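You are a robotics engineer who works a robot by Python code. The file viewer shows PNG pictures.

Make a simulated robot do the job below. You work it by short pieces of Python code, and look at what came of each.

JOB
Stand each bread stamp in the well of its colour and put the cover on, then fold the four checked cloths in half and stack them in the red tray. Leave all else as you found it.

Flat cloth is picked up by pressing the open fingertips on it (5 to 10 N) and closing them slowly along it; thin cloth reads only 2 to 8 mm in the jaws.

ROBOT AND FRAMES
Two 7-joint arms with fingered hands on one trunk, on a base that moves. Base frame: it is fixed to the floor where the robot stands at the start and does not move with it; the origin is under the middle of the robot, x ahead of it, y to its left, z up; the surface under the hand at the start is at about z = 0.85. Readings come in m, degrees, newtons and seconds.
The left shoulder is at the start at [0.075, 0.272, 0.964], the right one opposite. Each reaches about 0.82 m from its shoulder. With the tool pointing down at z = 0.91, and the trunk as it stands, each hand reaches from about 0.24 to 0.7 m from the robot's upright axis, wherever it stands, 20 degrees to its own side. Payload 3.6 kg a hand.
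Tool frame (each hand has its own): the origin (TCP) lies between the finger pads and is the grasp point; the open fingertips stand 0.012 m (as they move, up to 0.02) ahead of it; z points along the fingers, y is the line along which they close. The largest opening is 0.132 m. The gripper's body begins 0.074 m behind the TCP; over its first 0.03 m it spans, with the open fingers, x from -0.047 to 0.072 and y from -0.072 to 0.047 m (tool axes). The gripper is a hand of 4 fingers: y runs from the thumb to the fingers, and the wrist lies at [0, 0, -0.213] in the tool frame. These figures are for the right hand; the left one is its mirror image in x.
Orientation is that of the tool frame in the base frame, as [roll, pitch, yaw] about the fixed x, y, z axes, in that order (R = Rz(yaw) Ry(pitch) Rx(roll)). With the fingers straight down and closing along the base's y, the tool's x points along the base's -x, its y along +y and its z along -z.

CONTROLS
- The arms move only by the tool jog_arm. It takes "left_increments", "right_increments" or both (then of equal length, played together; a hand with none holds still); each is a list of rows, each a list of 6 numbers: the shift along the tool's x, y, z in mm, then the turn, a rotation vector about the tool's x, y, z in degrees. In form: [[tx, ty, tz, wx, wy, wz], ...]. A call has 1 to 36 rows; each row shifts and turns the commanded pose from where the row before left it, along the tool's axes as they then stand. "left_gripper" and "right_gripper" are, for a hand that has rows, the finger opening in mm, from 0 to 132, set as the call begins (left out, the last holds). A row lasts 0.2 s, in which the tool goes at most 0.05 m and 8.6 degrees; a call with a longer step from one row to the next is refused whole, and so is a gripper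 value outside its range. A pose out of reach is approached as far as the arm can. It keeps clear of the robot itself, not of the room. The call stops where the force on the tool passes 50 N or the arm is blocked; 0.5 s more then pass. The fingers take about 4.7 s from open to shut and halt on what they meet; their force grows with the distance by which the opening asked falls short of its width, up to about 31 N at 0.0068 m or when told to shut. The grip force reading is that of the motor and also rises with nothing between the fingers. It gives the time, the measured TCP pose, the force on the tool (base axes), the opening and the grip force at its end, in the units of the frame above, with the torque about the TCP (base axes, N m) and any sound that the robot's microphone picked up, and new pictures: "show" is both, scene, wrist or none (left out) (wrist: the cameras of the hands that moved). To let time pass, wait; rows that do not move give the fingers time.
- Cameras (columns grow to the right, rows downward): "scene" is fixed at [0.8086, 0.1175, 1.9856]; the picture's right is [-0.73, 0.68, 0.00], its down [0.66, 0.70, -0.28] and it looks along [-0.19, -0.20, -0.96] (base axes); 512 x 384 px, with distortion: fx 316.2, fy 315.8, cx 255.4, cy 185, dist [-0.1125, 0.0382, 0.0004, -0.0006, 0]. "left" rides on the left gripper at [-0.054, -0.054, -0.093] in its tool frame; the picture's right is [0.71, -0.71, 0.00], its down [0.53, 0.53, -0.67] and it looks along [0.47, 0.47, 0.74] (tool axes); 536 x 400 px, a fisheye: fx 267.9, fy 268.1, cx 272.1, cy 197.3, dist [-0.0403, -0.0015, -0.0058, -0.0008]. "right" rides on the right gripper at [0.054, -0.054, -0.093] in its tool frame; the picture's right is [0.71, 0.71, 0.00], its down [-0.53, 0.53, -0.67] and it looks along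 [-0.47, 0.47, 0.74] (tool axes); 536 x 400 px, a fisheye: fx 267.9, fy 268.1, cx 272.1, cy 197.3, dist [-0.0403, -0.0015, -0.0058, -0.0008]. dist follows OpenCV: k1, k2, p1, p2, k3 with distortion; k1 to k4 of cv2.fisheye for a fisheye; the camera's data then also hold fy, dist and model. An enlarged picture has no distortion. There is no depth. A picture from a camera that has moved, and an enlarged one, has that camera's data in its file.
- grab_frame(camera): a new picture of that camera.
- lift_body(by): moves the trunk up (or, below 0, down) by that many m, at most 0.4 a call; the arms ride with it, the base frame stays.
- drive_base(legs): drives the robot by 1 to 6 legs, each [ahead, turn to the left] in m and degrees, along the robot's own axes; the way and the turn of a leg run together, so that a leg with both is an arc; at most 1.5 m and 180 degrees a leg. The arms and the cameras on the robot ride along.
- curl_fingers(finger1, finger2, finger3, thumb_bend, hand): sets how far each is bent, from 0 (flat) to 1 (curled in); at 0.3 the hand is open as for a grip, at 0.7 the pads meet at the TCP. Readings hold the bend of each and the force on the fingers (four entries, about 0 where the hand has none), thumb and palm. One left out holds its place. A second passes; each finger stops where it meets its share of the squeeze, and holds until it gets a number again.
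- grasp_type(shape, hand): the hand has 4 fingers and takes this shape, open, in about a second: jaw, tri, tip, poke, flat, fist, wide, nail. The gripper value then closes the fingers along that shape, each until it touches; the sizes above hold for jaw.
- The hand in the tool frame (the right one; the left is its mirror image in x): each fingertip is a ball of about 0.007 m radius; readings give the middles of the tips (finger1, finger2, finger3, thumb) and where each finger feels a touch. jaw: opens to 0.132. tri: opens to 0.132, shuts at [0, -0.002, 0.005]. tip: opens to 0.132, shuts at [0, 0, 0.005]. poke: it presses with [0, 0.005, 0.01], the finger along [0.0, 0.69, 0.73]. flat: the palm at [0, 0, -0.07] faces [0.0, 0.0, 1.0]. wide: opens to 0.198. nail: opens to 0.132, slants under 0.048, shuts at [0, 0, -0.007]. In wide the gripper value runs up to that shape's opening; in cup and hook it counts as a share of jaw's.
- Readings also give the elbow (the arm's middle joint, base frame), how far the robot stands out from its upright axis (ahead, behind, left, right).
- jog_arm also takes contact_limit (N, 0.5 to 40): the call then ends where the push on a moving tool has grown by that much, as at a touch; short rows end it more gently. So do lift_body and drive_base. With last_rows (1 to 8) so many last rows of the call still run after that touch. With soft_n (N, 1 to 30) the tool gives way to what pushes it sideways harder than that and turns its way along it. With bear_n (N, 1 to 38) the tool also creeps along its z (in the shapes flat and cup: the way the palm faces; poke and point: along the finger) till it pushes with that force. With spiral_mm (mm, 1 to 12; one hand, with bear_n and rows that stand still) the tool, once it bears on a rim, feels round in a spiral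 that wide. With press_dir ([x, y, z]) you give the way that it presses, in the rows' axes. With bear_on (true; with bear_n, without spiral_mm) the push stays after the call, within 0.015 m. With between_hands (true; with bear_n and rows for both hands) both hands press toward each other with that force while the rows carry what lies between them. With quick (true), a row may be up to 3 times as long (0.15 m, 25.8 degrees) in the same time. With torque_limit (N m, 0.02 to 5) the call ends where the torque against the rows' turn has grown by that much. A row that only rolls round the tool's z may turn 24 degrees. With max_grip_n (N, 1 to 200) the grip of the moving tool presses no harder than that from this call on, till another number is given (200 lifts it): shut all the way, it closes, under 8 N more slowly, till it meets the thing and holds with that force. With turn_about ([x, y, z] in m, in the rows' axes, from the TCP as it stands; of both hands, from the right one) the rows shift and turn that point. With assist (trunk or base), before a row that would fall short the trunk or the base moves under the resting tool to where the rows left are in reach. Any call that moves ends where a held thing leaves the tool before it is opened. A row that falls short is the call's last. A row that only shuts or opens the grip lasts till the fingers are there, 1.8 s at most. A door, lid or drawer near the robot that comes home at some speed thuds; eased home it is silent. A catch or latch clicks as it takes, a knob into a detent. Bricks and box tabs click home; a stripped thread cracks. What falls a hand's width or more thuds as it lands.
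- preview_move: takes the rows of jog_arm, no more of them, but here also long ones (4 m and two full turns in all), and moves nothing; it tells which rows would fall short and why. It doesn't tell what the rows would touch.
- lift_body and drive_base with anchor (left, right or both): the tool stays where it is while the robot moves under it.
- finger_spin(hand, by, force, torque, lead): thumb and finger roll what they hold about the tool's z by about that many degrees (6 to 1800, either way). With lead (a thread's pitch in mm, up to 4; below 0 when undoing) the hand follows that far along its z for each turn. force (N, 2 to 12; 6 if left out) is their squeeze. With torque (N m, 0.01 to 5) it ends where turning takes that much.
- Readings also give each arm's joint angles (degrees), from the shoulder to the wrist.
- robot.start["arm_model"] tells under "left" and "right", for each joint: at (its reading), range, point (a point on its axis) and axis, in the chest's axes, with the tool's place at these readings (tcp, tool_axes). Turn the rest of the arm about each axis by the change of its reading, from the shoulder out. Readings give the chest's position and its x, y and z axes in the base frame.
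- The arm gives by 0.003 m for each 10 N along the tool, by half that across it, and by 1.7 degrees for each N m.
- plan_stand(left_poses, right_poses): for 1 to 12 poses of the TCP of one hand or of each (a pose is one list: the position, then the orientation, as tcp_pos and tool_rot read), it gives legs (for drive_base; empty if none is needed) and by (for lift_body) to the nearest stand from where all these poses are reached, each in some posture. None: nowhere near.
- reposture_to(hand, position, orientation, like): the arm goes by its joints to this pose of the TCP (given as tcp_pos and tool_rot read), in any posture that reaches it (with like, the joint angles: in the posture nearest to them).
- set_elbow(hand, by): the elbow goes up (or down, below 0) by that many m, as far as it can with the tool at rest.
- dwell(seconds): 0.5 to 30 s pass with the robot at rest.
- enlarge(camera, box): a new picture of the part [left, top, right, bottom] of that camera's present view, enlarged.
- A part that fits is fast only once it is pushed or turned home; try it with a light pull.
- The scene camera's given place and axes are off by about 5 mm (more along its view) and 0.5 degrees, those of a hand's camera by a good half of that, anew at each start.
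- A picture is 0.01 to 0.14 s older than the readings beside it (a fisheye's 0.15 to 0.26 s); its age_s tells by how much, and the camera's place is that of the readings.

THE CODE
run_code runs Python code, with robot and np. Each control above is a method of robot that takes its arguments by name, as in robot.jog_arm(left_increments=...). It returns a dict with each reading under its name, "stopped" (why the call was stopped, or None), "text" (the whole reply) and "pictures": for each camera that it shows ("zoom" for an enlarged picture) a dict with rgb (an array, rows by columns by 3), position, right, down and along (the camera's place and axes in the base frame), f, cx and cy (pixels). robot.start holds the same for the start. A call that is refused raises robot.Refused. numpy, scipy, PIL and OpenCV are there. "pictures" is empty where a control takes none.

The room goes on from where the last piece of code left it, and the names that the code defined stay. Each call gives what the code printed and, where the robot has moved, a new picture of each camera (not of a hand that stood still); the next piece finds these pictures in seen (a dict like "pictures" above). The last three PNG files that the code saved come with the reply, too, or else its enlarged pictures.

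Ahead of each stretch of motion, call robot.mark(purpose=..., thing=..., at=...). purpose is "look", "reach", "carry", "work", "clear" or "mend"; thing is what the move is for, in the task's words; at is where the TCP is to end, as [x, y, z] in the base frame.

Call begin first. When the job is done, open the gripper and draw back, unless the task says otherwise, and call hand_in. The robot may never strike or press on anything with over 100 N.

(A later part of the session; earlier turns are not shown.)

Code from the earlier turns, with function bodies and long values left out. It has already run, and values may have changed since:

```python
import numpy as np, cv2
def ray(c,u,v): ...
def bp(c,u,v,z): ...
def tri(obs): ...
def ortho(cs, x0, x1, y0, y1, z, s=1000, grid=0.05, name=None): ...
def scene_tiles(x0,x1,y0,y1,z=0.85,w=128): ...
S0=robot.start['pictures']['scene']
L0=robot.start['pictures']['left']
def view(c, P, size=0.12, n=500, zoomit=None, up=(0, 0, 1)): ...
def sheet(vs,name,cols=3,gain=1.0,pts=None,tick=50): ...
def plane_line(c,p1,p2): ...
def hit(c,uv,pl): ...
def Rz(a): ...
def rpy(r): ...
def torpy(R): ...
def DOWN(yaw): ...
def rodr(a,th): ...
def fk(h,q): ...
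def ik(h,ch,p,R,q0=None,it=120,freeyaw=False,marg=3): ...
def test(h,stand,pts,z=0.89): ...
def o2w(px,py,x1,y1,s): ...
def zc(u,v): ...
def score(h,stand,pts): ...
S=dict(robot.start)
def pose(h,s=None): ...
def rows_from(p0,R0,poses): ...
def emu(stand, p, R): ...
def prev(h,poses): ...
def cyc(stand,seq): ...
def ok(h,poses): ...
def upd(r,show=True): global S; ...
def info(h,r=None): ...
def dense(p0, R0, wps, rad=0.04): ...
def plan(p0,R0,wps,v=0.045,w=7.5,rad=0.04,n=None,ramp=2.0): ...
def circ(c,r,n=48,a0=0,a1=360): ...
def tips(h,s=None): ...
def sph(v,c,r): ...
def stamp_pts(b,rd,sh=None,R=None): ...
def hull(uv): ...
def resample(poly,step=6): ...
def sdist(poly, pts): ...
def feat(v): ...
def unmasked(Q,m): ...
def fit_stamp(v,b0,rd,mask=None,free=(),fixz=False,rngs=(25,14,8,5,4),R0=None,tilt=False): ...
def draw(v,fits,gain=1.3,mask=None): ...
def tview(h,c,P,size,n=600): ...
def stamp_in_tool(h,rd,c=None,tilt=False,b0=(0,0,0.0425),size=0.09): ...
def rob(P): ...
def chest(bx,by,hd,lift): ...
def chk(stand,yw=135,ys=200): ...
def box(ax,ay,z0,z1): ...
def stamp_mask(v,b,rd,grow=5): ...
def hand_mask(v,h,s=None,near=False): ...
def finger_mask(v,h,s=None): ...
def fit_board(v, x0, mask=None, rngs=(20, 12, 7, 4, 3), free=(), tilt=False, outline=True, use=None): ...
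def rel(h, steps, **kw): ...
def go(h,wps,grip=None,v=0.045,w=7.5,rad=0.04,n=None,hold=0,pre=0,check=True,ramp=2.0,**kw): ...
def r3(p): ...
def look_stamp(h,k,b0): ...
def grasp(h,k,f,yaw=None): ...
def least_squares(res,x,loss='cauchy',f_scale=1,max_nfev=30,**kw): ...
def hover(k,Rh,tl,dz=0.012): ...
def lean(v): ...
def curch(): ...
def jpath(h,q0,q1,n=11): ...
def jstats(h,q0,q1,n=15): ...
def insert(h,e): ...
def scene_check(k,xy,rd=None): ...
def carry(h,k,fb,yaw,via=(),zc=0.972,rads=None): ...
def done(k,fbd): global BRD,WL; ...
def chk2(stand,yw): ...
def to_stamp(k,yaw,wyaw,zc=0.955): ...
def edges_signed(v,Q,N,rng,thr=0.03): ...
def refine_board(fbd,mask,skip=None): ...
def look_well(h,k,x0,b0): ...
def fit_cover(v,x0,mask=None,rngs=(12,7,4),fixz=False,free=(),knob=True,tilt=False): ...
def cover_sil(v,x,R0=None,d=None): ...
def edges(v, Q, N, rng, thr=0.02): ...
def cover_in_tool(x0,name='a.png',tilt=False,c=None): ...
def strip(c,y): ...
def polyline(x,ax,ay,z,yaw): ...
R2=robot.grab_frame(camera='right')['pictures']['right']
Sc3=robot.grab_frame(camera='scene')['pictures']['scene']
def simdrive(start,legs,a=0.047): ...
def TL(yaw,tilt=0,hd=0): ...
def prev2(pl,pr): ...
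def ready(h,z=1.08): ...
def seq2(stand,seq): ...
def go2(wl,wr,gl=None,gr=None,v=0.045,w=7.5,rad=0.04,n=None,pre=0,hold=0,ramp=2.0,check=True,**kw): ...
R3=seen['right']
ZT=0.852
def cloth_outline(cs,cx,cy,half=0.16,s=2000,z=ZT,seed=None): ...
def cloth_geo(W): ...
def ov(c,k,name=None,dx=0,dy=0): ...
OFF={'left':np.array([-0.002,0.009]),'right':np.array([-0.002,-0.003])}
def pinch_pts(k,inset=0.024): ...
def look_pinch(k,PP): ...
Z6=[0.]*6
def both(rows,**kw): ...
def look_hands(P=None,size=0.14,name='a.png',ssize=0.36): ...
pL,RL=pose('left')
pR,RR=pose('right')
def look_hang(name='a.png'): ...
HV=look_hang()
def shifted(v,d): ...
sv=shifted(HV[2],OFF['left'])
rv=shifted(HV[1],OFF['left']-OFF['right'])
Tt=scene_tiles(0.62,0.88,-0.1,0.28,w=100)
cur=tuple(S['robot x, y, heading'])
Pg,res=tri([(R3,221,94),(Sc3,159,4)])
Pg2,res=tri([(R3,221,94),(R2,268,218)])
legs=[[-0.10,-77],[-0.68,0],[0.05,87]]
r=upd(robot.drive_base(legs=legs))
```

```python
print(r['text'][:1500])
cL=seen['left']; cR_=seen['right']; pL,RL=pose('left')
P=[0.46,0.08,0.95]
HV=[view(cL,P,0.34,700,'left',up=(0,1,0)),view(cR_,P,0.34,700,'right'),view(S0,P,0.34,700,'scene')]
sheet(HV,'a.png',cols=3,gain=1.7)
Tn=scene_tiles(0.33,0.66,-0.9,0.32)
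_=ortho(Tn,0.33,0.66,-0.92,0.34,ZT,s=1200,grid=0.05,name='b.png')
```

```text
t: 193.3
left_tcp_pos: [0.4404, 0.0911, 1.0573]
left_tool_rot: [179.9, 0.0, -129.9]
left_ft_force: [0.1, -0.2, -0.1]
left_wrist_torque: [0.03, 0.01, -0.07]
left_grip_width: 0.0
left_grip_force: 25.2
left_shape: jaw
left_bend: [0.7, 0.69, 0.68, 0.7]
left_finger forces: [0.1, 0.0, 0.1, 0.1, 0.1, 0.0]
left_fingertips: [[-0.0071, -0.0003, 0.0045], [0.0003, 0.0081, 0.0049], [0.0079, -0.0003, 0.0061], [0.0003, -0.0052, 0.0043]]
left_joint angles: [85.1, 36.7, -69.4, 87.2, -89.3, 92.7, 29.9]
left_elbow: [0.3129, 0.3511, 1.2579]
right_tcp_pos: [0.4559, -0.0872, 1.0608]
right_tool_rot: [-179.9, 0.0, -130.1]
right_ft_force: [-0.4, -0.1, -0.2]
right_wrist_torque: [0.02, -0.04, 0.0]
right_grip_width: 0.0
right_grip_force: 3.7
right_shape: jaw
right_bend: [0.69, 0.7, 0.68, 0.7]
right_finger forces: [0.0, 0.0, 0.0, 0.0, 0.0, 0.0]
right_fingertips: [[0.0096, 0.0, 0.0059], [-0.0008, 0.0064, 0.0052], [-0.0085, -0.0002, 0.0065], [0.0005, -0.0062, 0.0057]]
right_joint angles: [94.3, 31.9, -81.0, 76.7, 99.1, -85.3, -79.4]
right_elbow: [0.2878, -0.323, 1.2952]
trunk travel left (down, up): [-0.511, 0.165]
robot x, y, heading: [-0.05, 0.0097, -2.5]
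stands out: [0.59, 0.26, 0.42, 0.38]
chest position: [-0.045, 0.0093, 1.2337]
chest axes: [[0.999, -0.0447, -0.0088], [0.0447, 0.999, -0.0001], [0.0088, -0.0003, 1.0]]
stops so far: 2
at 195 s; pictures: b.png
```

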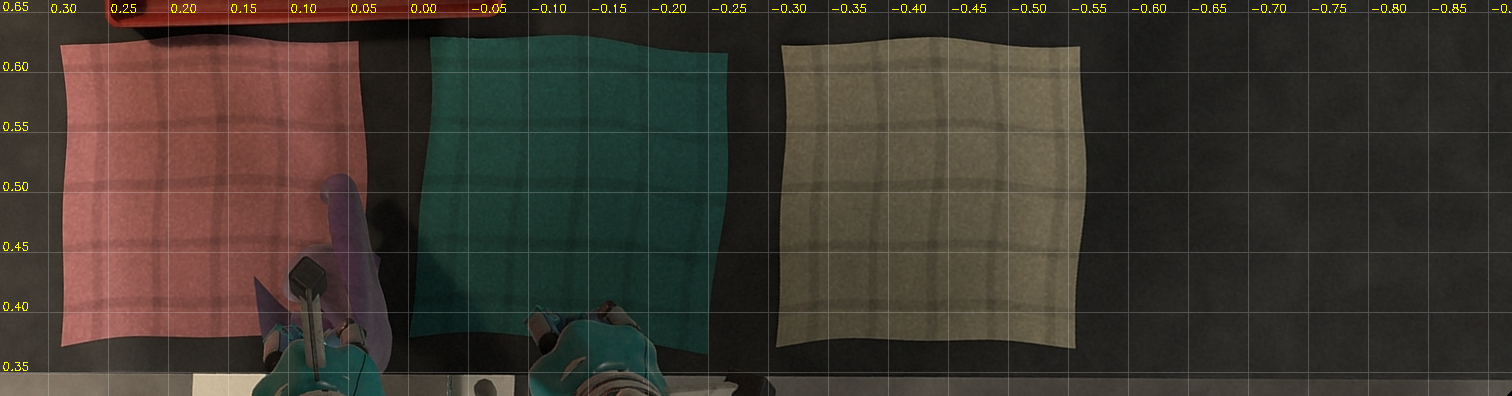

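View /workdir/runs/start0/a.png

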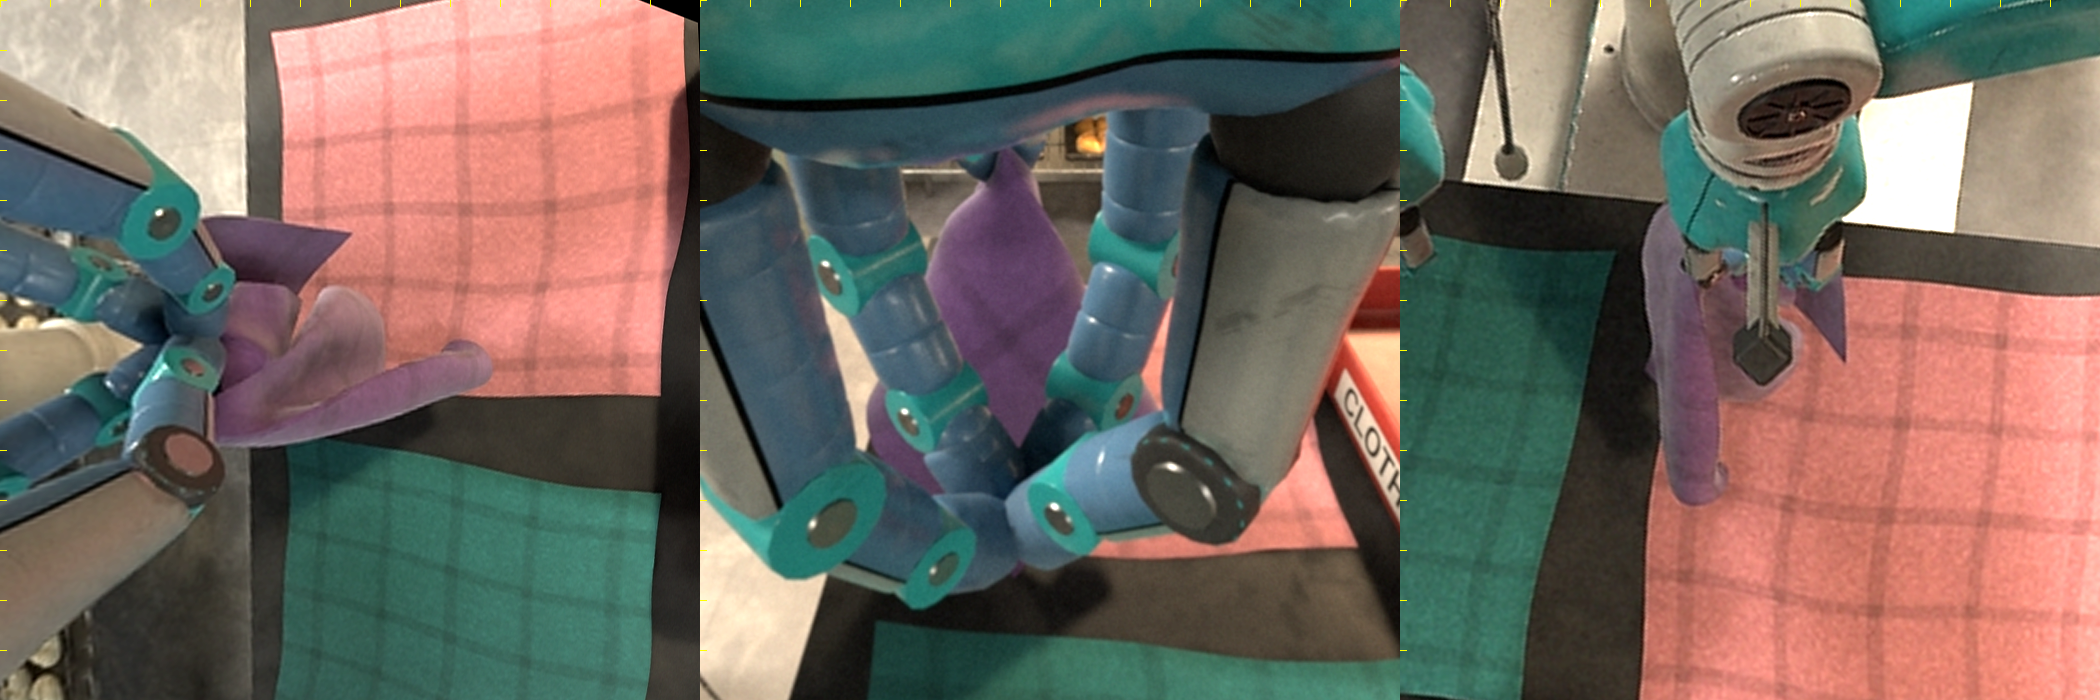

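```python
cur=tuple(S['robot x, y, heading']); legs=[[0.025,27],[0.035,0],[0.035,-24.5],[0.085,0]]
for a_ in (0.02,0.047): Te=simdrive(cur,legs,a=a_)
pL,RL=pose('left'); pR,RR=pose('right')
st_=(0.13,0.035,0,0.3)
ll=[([0.45,0.08,1.19],TL(228,15))]+[emu(st_,*a) for a in [([0.735,-0.02,1.18],TL(228,35)),([0.735,-0.02,1.09],TL(228,30)),([0.735,0.19,0.90],TL(228,15))]]
rr=[([0.42,-0.24,1.06],DOWN(268))]*4
print(prev2(ll,rr))
robot.mark(purpose='mend',thing='purple checked cloth',at=[0.735,0.19,0.90])
go2([([0.445,0.088,1.13],RL),ll[0]],[rr[0]],v=0.03,gr=60)
r=upd(robot.drive_base(legs=legs)); print(r['text'][-330:]); info('left'); info('right')
```

```text
leg 0.025 27 -> -0.024 0.005 24.5 max x 0.297 min x -0.345
  leg 0.035 0 -> 0.008 0.02 24.5 max x 0.329 min x -0.345
  leg 0.035 -24.5 -> 0.04 0.035 0.0 max x 0.329 min x -0.345
  leg 0.085 0 -> 0.125 0.035 0.0 max x 0.375 min x -0.345
  leg 0.025 27 -> -0.021 -0.007 24.5 max x 0.299 min x -0.342
  leg 0.035 0 -> 0.01 0.007 24.5 max x 0.331 min x -0.342
  leg 0.035 -24.5 -> 0.04 0.034 0.0 max x 0.331 min x -0.342
  leg 0.085 0 -> 0.125 0.034 0.0 max x 0.375 min x -0.342
(True, ['every row is in reach'])
left t 197.3 pos [0.4514, 0.0799, 1.1896] rot [-168.9, 9.8, -131.1] F [-0.1, -0.1, -0.4] w 0.0 gf 25.2 ff [0.1, 0.0, 0.0, 0.0, 0.0, 0.0] stopped None
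right t 197.3 pos [0.4207, -0.2403, 1.0603] rot [-180.0, 0.0, -91.8] F [-0.3, 0.0, -0.2] w 0.0605 gf 0.1 ff [0.0, 0.0, 0.0, 0.1, 0.0, 0.1] stopped None
.7, 97.5, -85.2, -123.3]
right_elbow: [0.4301, -0.412, 1.2951]
trunk travel left (down, up): [-0.512, 0.164]
robot x, y, heading: [0.1311, 0.0376, 0.7]
stands out: [0.57, 0.26, 0.42, 0.52]
chest position: [0.1289, 0.0383, 1.2343]
chest axes: [[0.9999, 0.013, -0.0085], [-0.013, 0.9999, 0.0], [0.0085, 0.0001, 1.0]]
stops so far: 2
left t 202.2 pos [0.6192, 0.1368, 1.1901] rot [-168.7, 9.9, -127.8] F [-0.2, -0.4, 0.0] w 0.0 gf 25.3 ff [0.0, 0.0, 0.0, 0.0, 0.0, 0.1] stopped None
right t 202.2 pos [0.6077, -0.1841, 1.06] rot [-180.0, 0.1, -88.9] F [-0.3, -0.1, -0.5] w 0.0605 gf 0.0 ff [0.0, 0.0, 0.1, 0.0, 0.0, 0.0] stopped None
at 203 s; pictures: scene, right, left
```

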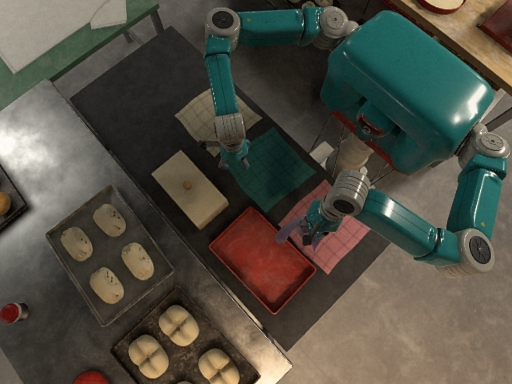

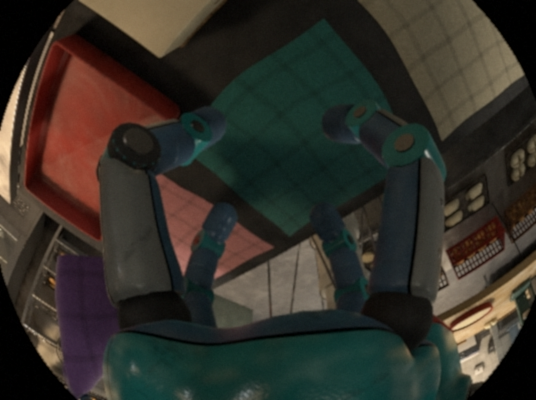

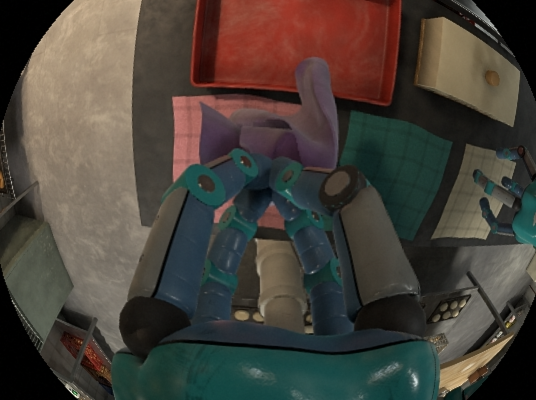

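```python
cL=seen['left']; cR_=seen['right']; pL,RL=pose('left')
P=[0.63,0.12,1.05]
HV=[view(cL,P,0.34,640,'left',up=(-1,0,0)),view(cR_,P,0.34,640,'right'),view(S0,P,0.34,640,'scene',up=(1,0,0))]
sheet(HV,'a.png',cols=3,gain=1.7)
```

```text
at 206 s; pictures: a.png
```

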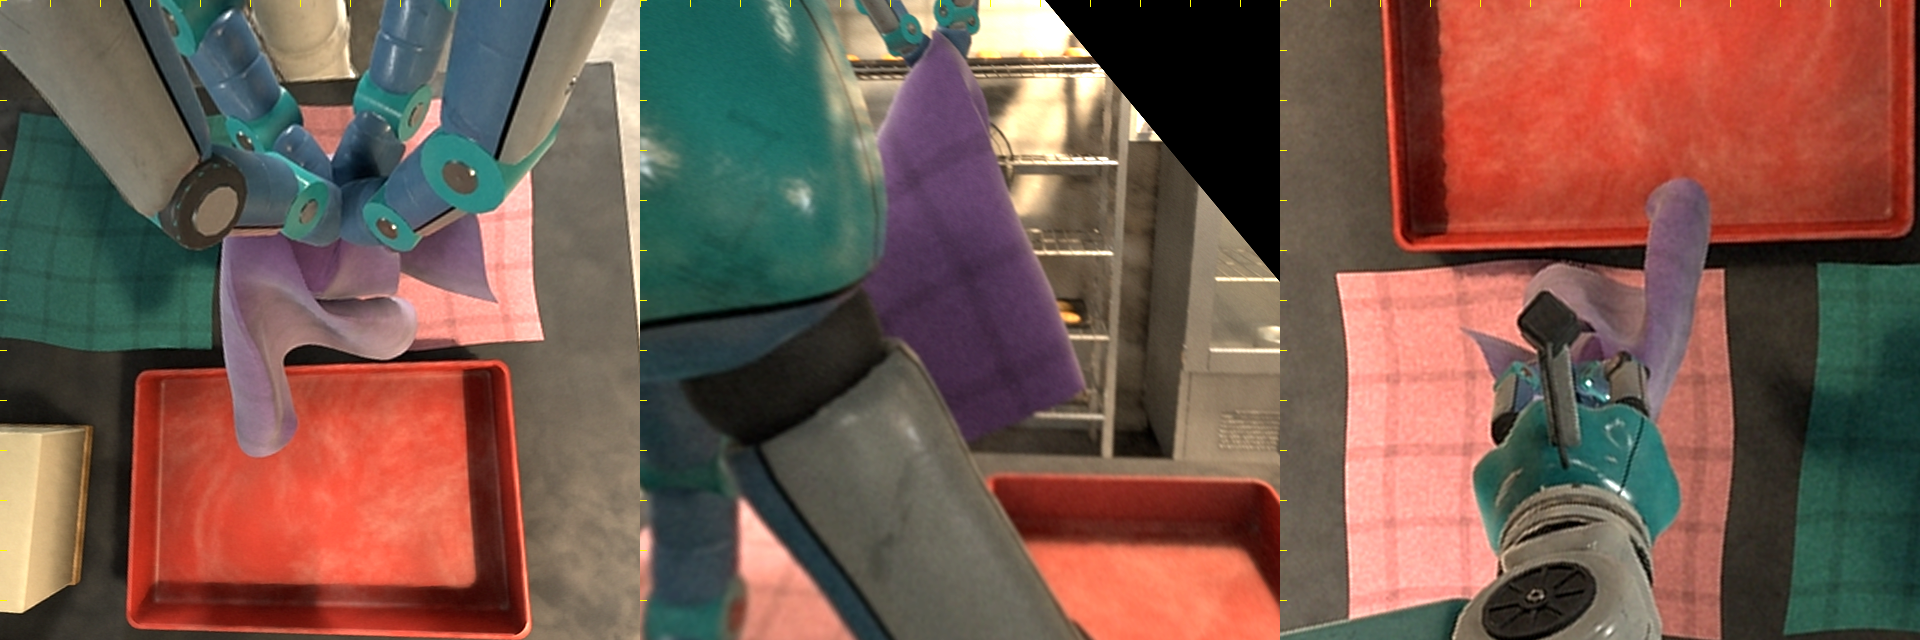

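```python
go('left',[([0.735,0.015,1.18],TL(228,32)),([0.735,0.012,1.105],TL(228,30)),([0.735,0.085,1.02],TL(228,25)),([0.735,0.195,0.905],TL(228,15))],v=0.025,rad=0.035,ramp=2)
VT=view(S0,[0.75,0.09,0.87],0.36,900,'scene',up=(1,0,0)); sheet([VT],'a.png',cols=1,gain=1.6)
```

```text
left t 214.1 pos [0.7359, 0.1943, 0.9045] rot [-168.7, 10.2, -131.0] F [-0.1, -0.3, 0.0] w 0.0 gf 24.9 ff [0.0, 0.0, 0.0, 0.1, 0.1, 0.0] stopped None
at 214 s; pictures: scene, left, a.png
```

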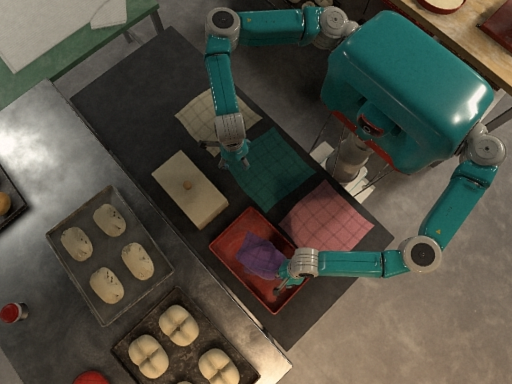

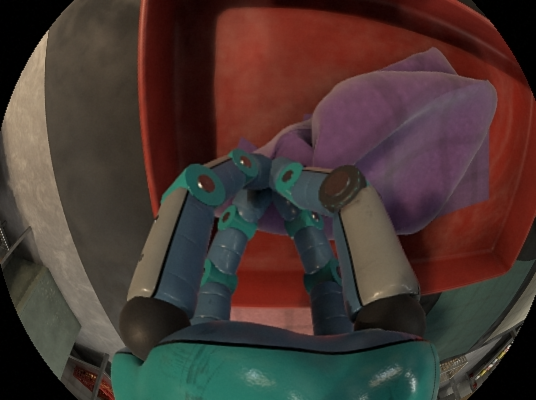

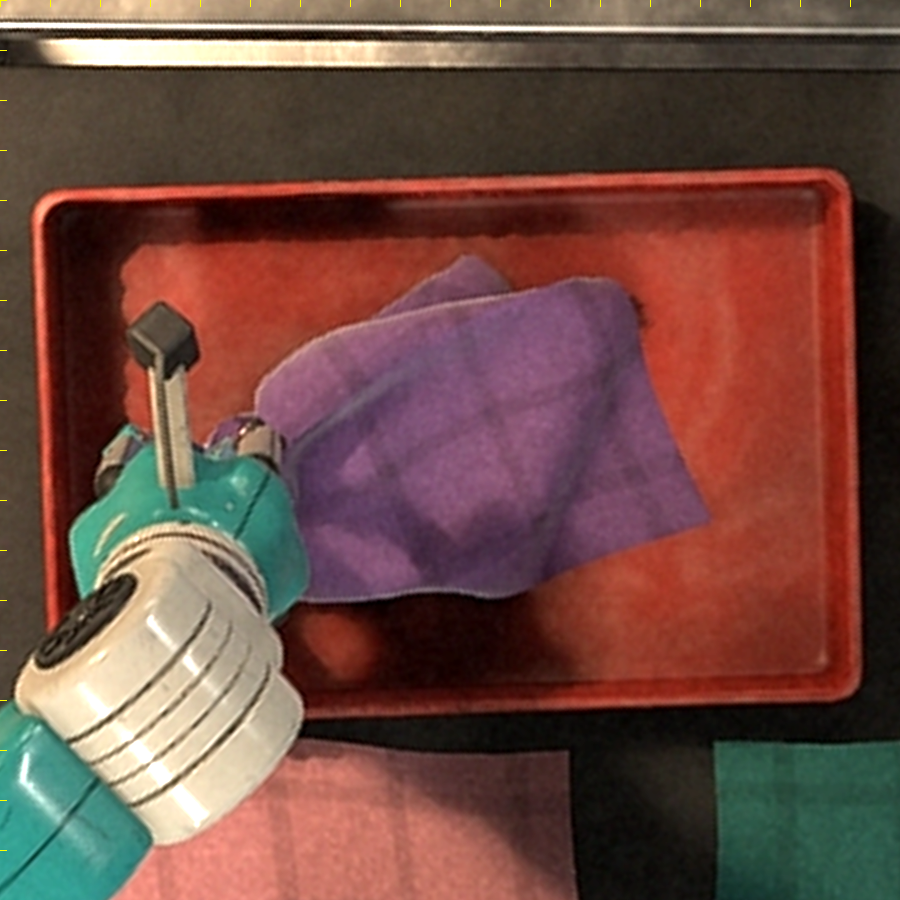

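```python
cL=seen['left']; cR_=robot.grab_frame(camera='right')['pictures']['right']
P=[0.76,0.07,0.865]
HV=[view(cL,P,0.26,900,'left'),view(cR_,P,0.26,900,'right')]
sheet(HV,'a.png',cols=2,gain=1.9)
VT=view(S0,[0.76,0.08,0.865],0.24,1000,'scene',up=(1,0,0))
g=cv2.createCLAHE(3.0,(4,4)); lab=cv2.cvtColor(VT['rgb'],cv2.COLOR_RGB2LAB); lab[...,0]=g.apply(cv2.GaussianBlur(lab[...,0],(0,0),2.5)); sheet([dict(rgb=cv2.cvtColor(lab,cv2.COLOR_LAB2RGB))],'b.png',cols=1,gain=1.2)
print(robot.grab_frame(camera='scene')['text'][:60])
```

```text
taken
at 214 s; pictures: a.png, b.png
```

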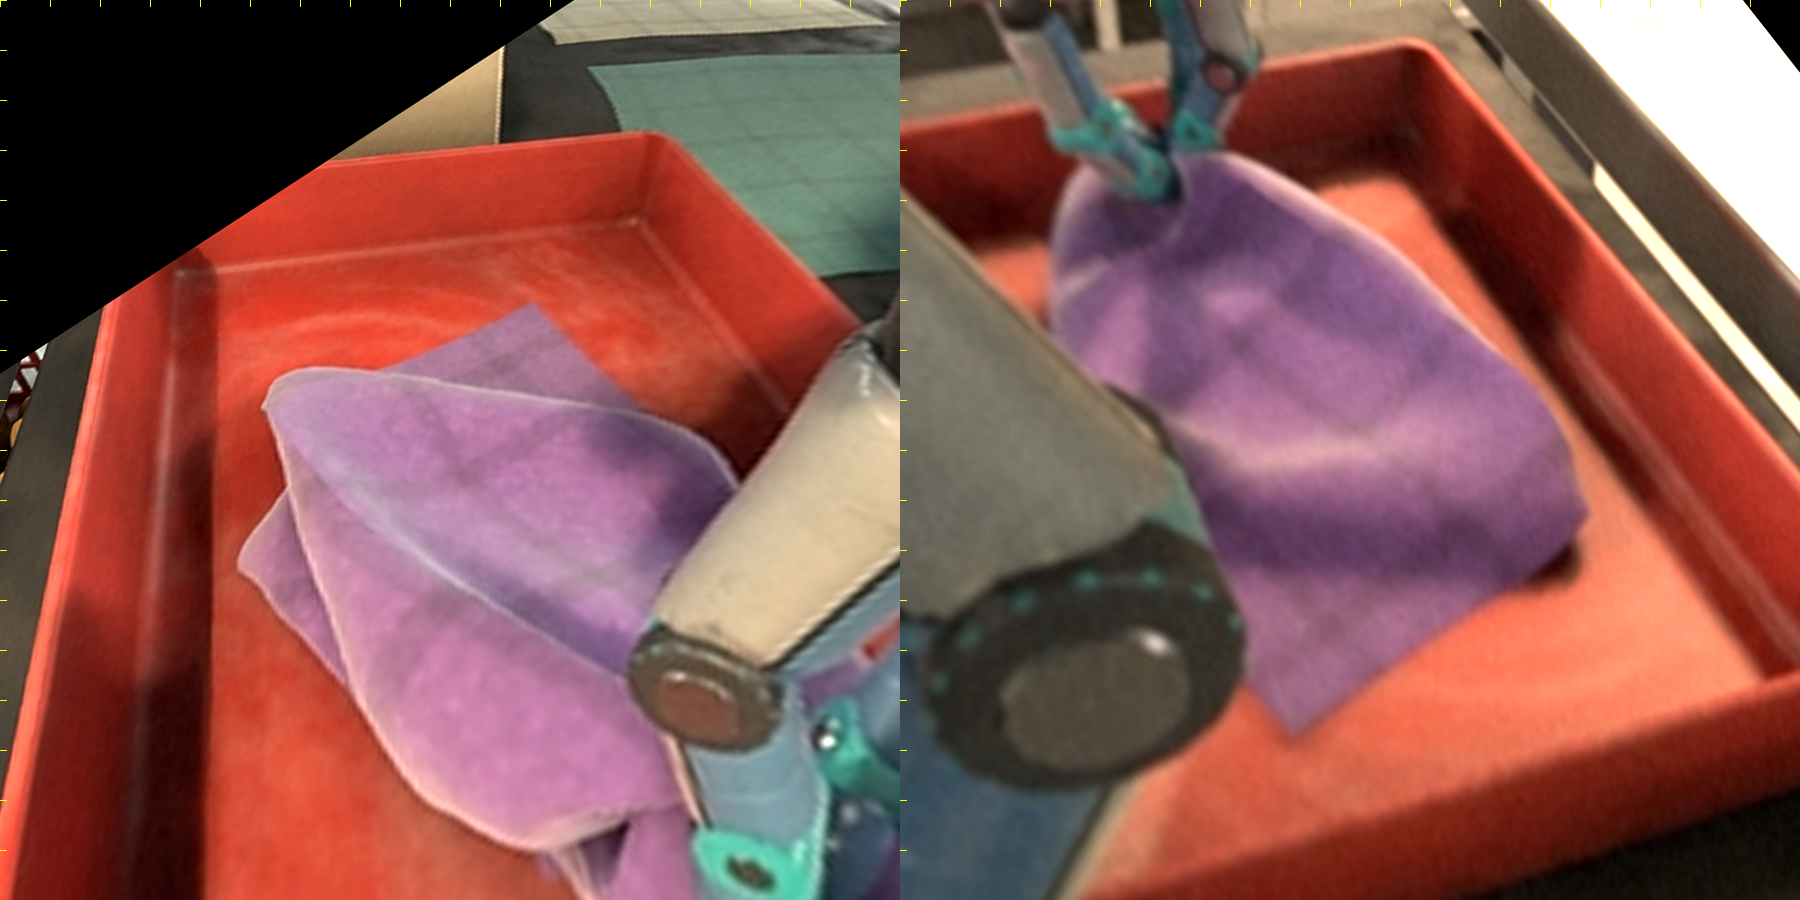

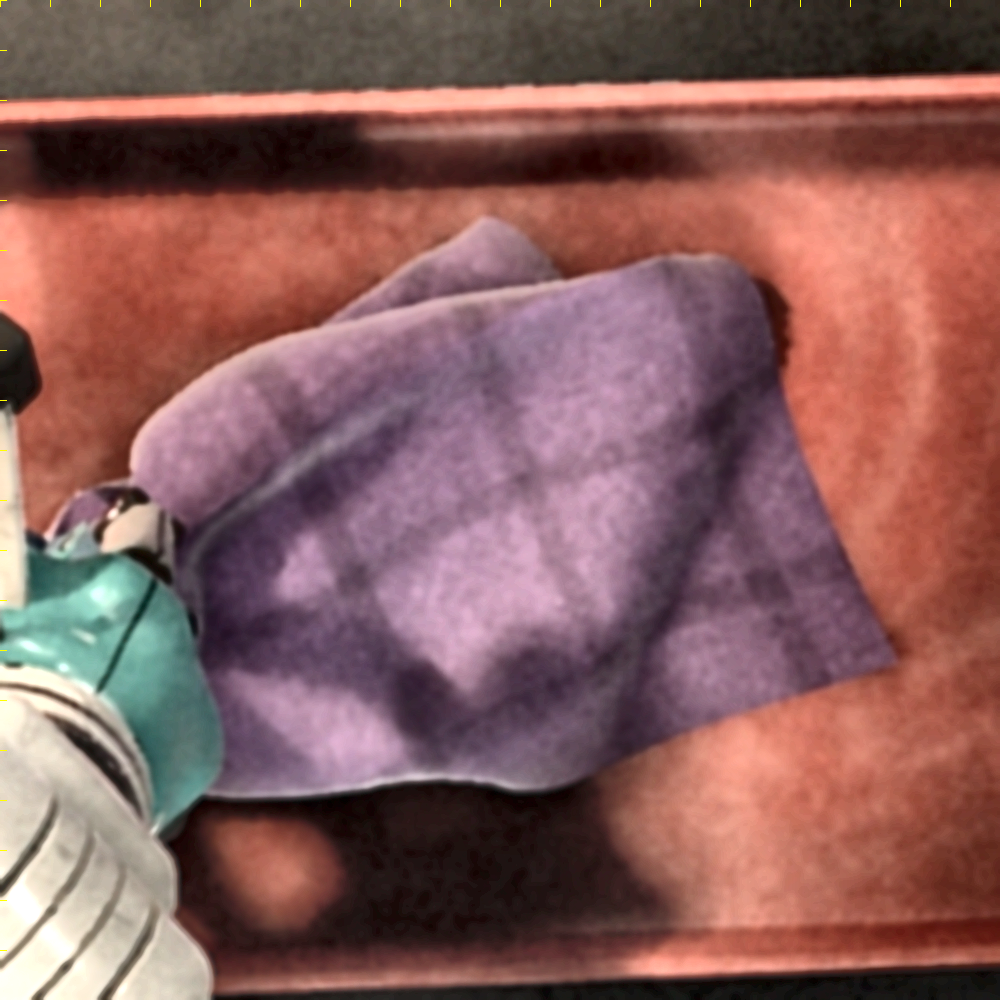

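```python
def shifted(v,d): w=dict(v); w['position']=np.array(v['position'])-np.r_[d,0]; return w   # told -> scene coordinates
lv=shifted(HV[0],OFF['left']); rv=shifted(HV[1],OFF['right'])
print('near right corner',*tri([(VT,897,660),(lv,533,303)]),*tri([(VT,897,660),(rv,395,736)]))
print('vertex',*tri([(VT,750,277),(rv,687,515)]),*tri([(VT,690,256),(lv,268,400)]),*tri([(VT,740,268),(lv,272,385)]))
print('stripe cross',*tri([(VT,530,480),(lv,463,462)]))
print('lobe',*tri([(VT,488,220),(lv,238,563)]))
for z in (0.86,0.87,0.88,0.89): print(z,bp(VT,665,262,z).round(4),bp(VT,770,385,z).round(4),'| left sil',bp(lv,330,369,z).round(3),'| right sil',bp(rv,650,405,z).round(3))
# finger joints in the tool frame from the start-of-pinch picture geometry (opening 36)
camt=dict(position=np.array([-0.0538,-0.0537,-0.0924]),right=np.array([0.707,-0.707,0]),down=np.array([0.526,0.526,-0.669]),along=np.array([0.473,0.473,0.744]),f=267.9,fy=268.1,cx=272.1,cy=197.3,dist=L0['dist'],model='fisheye')
for nm,uv,ax,o in [('thumb knuckle',(387,162),0,-0.009),('thumb distal',(326,149),0,-0.007),('f1 knuckle',(166,162),1,-0.009),('f1 distal',(211,137),1,-0.007)]:
    w=ray(camt,*uv); P=camt['position']+w*(o-camt['position'][ax])/w[ax]; print(nm,(P*1000).round(1))
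```

```text
near right corner [ 0.71739534 -0.01625844  0.85400521] [0.003 0.003] [ 0.72028236 -0.01645273  0.85909536] [0.0004 0.0004]
vertex [0.81287194 0.02071962 0.87213234] [0.0005 0.0005] [0.81541764 0.03403644 0.86806864] [0.003 0.003] [0.81373595 0.02183426 0.86308255] [0.0018 0.0018]
stripe cross [0.76293274 0.07342731 0.87393526] [0.0021 0.0021]
lobe [0.82554939 0.08192434 0.85513583] [0.0017 0.0017]
0.86 [0.817 0.04  0.86 ] [0.7873 0.0145 0.86  ] | left sil [0.793 0.014 0.86 ] | right sil [0.828 0.079 0.86 ]
0.87 [0.8169 0.0406 0.87  ] [0.7875 0.0154 0.87  ] | left sil [0.793 0.025 0.87 ] | right sil [0.822 0.069 0.87 ]
0.88 [0.8168 0.0413 0.88  ] [0.7877 0.0164 0.88  ] | left sil [0.793 0.037 0.88 ] | right sil [0.817 0.058 0.88 ]
0.89 [0.8168 0.042  0.89  ] [0.7879 0.0173 0.89  ] | left sil [0.792 0.048 0.89 ] | right sil [0.811 0.047 0.89 ]
thumb knuckle [ -9.  -49.4 -40.6]
thumb distal [ -7.  -33.1 -14.6]
f1 knuckle [-47.5  -9.  -38.8]
f1 distal [-37.4  -7.  -11.2]
at 214 s; pictures: none, as the robot has not moved
```

```python
Rg=TL(225,25,12); G=np.array([0.811,0.050])+OFF['right']
def tcp_for(c,R): return np.array(c)-R@np.array([0,0,0.005])
pR,RR=pose('right')
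hv=tcp_for([*G,0.897],Rg)
print(ok('right',plan(pR,RR,[(hv+[-0.03,-0.02,0.07],Rg),(hv,Rg),(hv-[0,0,0.03],Rg)])))
robot.mark(purpose='mend',thing='purple checked cloth',at=r3(hv-[0,0,0.027]))
go('right',[(hv+[-0.02,-0.015,0.06],Rg),(hv,Rg)],grip=44,v=0.035); print(S['right_joint angles'])
def look_at(h,P,size=0.14,name='a.png'):
    c=robot.grab_frame(camera=h)['pictures'][h]; v=tview(h,c,P,size,700)
    v2=view(S0,P,size*1.3,700,'scene',up=(1,0,0))
    dn=np.vstack([np.linspace(t,[t[0],t[1],0.858],8) for t in tips(h)])
    sheet([v,v2],name,cols=2,gain=1.8,pts=[dn,dn-np.r_[OFF[h],0]]); return v,v2
_=look_at('right',[*G,0.875])
```

```text
(False, 'right hand would fall short: row 9, 10, 11 (row 9: the arm is stretched; short by 0.021 m and 0.0 degrees; the last pose is in reach with the trunk moved by -0.15 m; with assist the robot looks for a place from which the rows are in reach)\nright fingertips at the last pose, as now bent (base frame): [[0.791, 0.016, 0.856], [0.78, 0.068, 0.856], [0.827, 0.078, 0.877], [0.838, 0.026, 0.878]]')
Traceback (most recent call last):
  File "code91", line 8, in <module>
    go('right',[(hv+[-0.02,-0.015,0.06],Rg),(hv,Rg)],grip=44,v=0.035); print(S['right_joint angles'])
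    ~~^^^^^^^^^^^^^^^^^^^^^^^^^^^^^^^^^^^^^^^^^^^^^^^^^^^^^^^^^^^^^^^
  File "code32", line 7, in go
    if 'would fall short' in t: raise RuntimeError(t)
                                ^^^^^^^^^^^^^^^^^^^^^
RuntimeError: right hand would fall short: row 11, 12, 13 (row 11: the arm is stretched; short by 0.006 m and 0.0 degrees; the last pose is in reach with the trunk moved by -0.15 m; with assist the robot looks for a place from which the rows are in reach)
right fingertips at the last pose, as now bent (base frame): [[0.791, 0.017, 0.886], [0.78, 0.068, 0.886], [0.827, 0.078, 0.907], [0.837, 0.027, 0.908]]
at 214 s; pictures: scene
```

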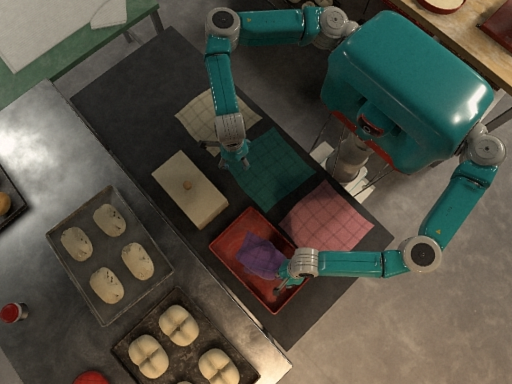

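```python
def look_at(h,P,size=0.14,name='a.png'):
    c=robot.grab_frame(camera=h)['pictures'][h]; v=tview(h,c,P,size,700)
    v2=view(S0,P,size*1.3,700,'scene',up=(1,0,0))
    dn=np.vstack([np.linspace(t,[t[0],t[1],0.858],8) for t in tips(h)])
    sheet([v,v2],name,cols=2,gain=1.8,pts=[dn,dn-np.r_[OFF[h],0]]); return v,v2
r=upd(robot.lift_body(by=-0.14,anchor='both')); info('left'); info('right'); print(S['chest position'],S['chest axes'])
pR,RR=pose('right')
for tl_ in (22,25,28):
    Rg=TL(225,tl_,12); hv=tcp_for([*G,0.897],Rg)
    o=ok('right',plan(pR,RR,[(hv+[-0.02,-0.015,0.05],Rg),(hv,Rg),(hv-[0,0,0.032],Rg)],v=0.03)); print(tl_,o[0] or o[1][:200])
    if o[0]: break
assert o[0]
go('right',[(hv+[-0.02,-0.015,0.05],Rg),(hv,Rg)],grip=44,v=0.035); print(S['right_joint angles'])
_=look_at('right',[*G,0.875])
```

```text
left t 217.0 pos [0.7361, 0.1949, 0.9052] rot [-168.7, 10.2, -130.9] F [0.0, -0.3, -0.3] w 0.0 gf 24.9 ff [0.0, 0.0, 0.0, 0.0, 0.1, 0.0] stopped None
right t 217.0 pos [0.6081, -0.1838, 1.0604] rot [179.9, 0.2, -89.1] F [-0.4, 0.2, -0.6] w 0.0605 gf 0.1 ff [0.0, 0.1, 0.0, 0.0, 0.1, 0.0] stopped None
[0.1385, 0.0385, 1.0952] [[0.9986, 0.013, -0.0517], [-0.013, 0.9999, 0.0], [0.0517, 0.0007, 0.9987]]
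22 right hand would fall short: row 13, 14 (row 13: the arm is stretched; short by 0.007 m and 0.0 degrees; the last pose is in reach with the trunk moved by -0.05 m; with assist the robot looks for a pl
25 True
right t 220.1 pos [0.8063, 0.0467, 0.8997] rot [-161.8, 17.2, -119.9] F [-0.2, -0.1, 0.0] w 0.0432 gf 0.0 ff [0.1, 0.1, 0.0, 0.1, 0.0, 0.0] stopped None
[96.1, 5.0, -78.2, 25.4, 82.4, -65.1, -104.7]
at 220 s; pictures: scene, right, a.png
```

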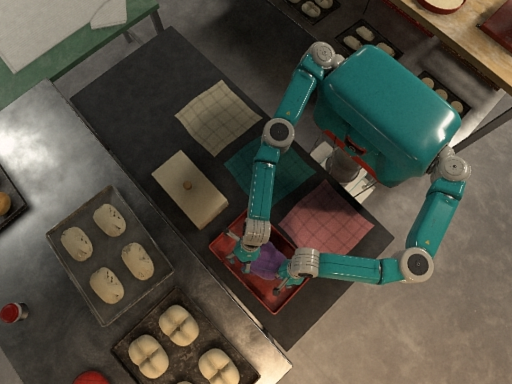

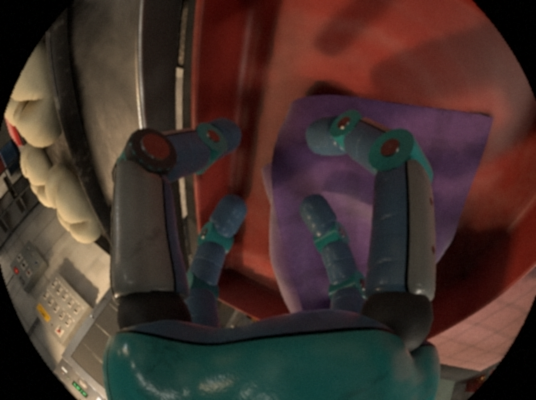

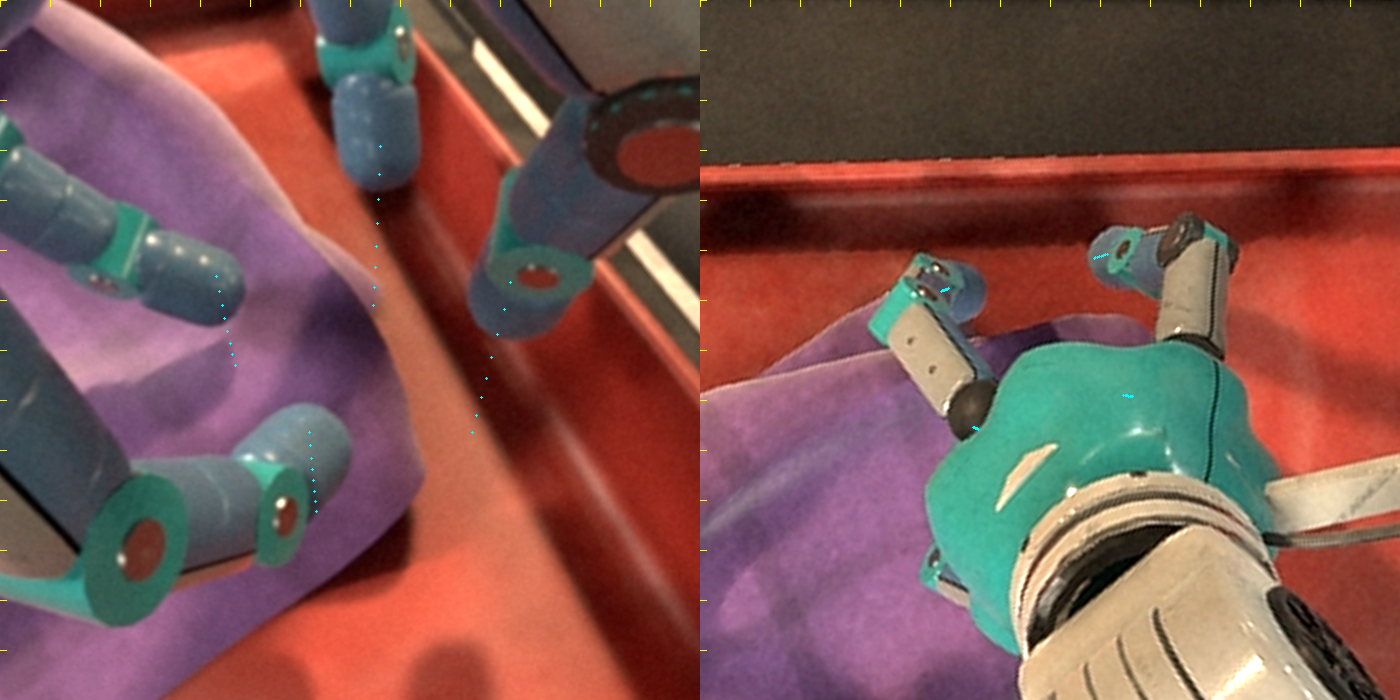

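```python
r=rel('right',[[0,-0.003,-0.005],[0,-0.002,-0.005],[0,0,-0.005],[0,0,-0.005],[0,0,-0.003]],contact_limit=3)
_=look_at('right',[*G,0.87],name='b.png')
r=rel('right',[[0,0,-0.0005]]*8,right_gripper=0,max_grip_n=25)
r=upd(robot.jog_arm(right_increments=[Z6],right_gripper=0)) if S['right_grip_width']>0.008 else r
info('right'); print(S['right_fingertips'])
_=look_at('right',[*G,0.87])
```

```text
right t 221.5 pos [0.8064, 0.0412, 0.8775] rot [-161.7, 17.2, -119.9] F [-0.3, 0.0, 1.0] w 0.0432 gf 0.0 ff [0.0, 0.0, 0.1, 0.0, 0.0, 0.0] stopped None
right t 225.8 pos [0.8071, 0.0416, 0.8752] rot [-161.7, 17.2, -120.0] F [-1.0, -0.3, 3.0] w 0.0 gf 25.2 ff [0.0, 0.0, 0.1, 0.0, 0.0, 0.0] stopped None
right t 225.8 pos [0.8071, 0.0416, 0.8752] rot [-161.7, 17.2, -120.0] F [-1.0, -0.3, 3.0] w 0.0 gf 25.2 ff [0.0, 0.0, 0.1, 0.0, 0.0, 0.0] stopped None
[[0.0077, 0.0006, 0.0082], [-0.0002, 0.0059, 0.01], [-0.0058, 0.0, 0.0099], [0.0005, -0.0007, 0.0062]]
at 226 s; pictures: scene, right, b.png, a.png
```

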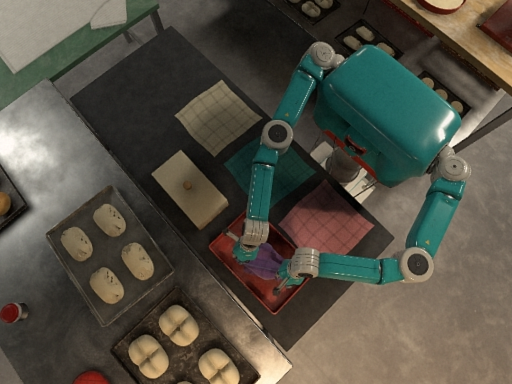

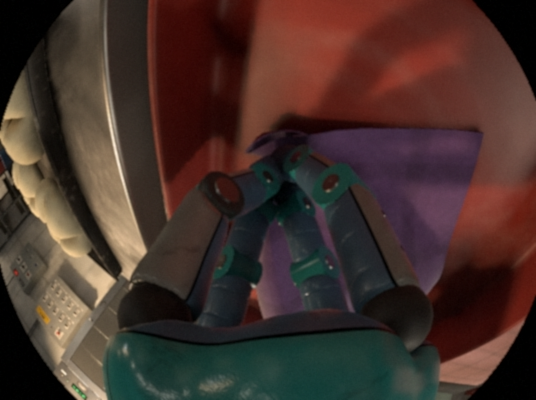

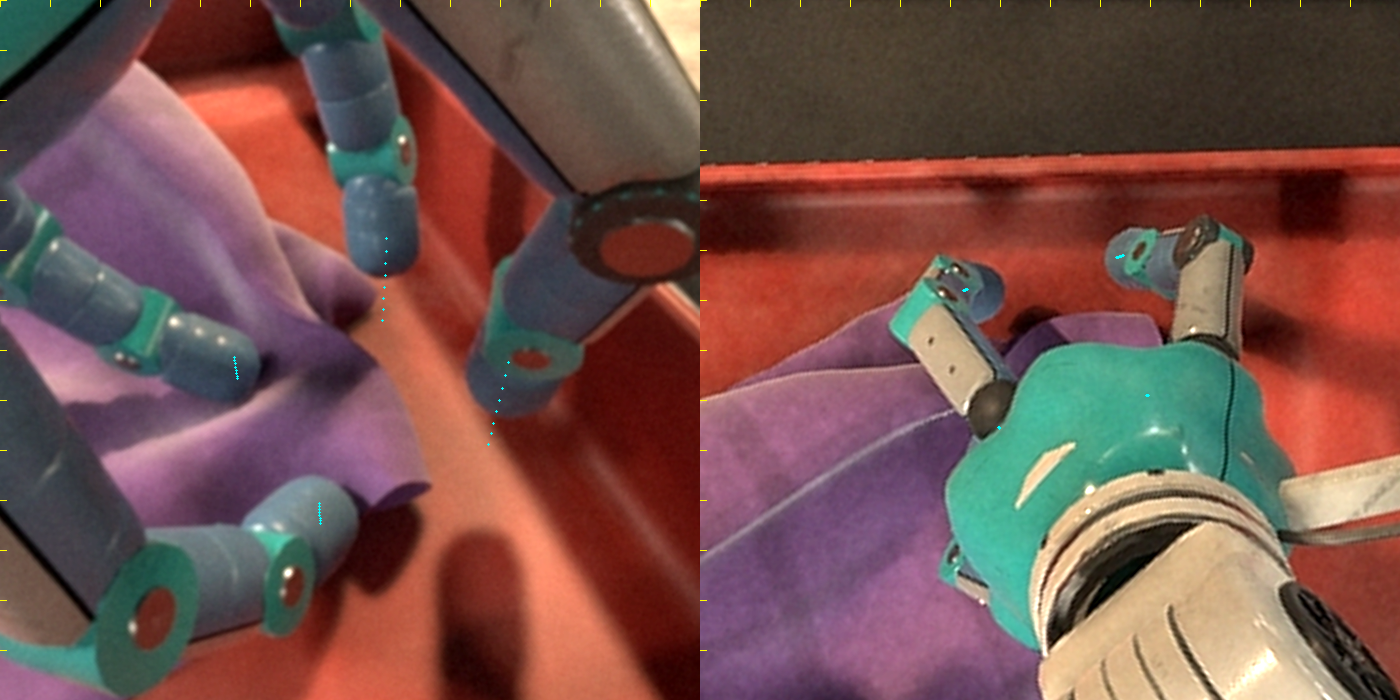

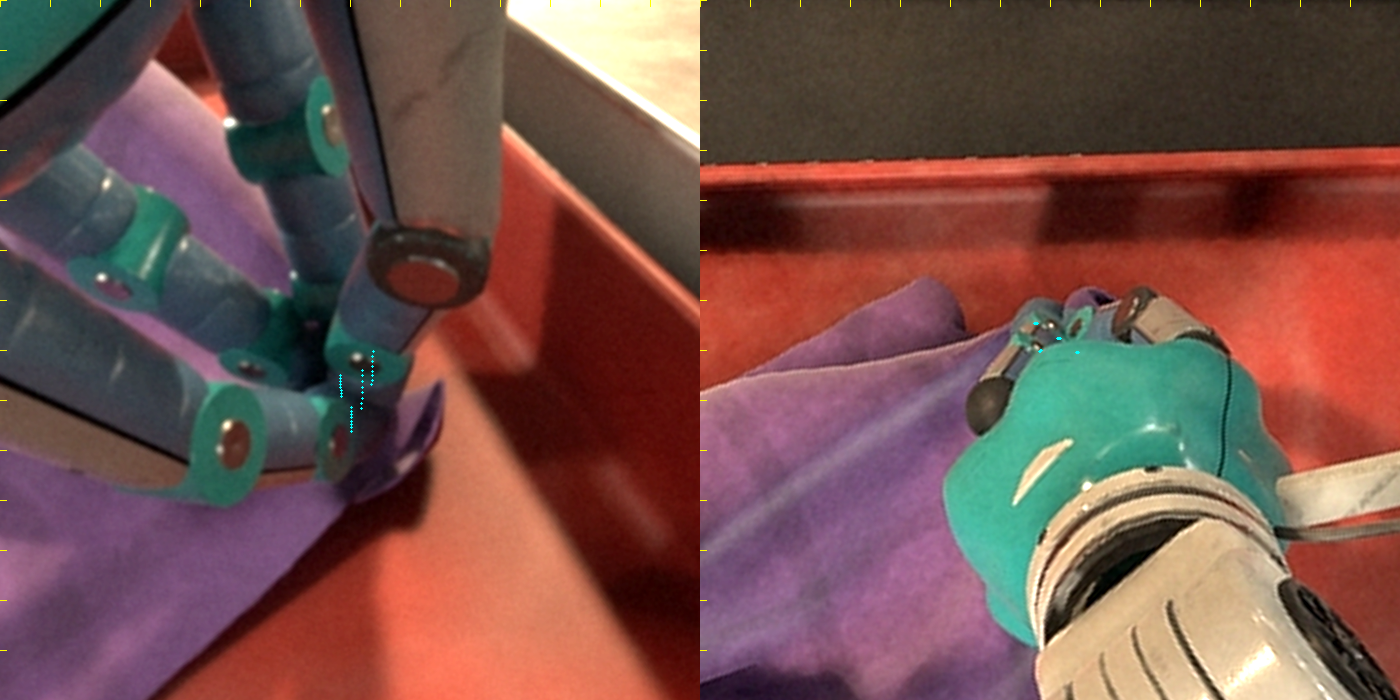

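```python
r=rel('right',[[0,0,0.005],[-0.002,0,0.01],[-0.004,0,0.012],[-0.004,0,0.012],[-0.002,0,0.006]])
print(S['right_fingertips'])
_=look_at('right',np.array(S['right_tcp_pos'])-[0,0,0.02],size=0.2)
```

```text
right t 227.3 pos [0.7954, 0.042, 0.9183] rot [-161.7, 17.2, -119.9] F [-0.2, 0.3, -0.4] w 0.0 gf 24.5 ff [0.0, 0.0, 0.0, 0.0, 0.0, 0.0] stopped None
[[0.0077, 0.0006, 0.0082], [-0.0002, 0.0059, 0.01], [-0.0058, 0.0, 0.0099], [0.0005, -0.0007, 0.0062]]
at 227 s; pictures: scene, right, a.png
```

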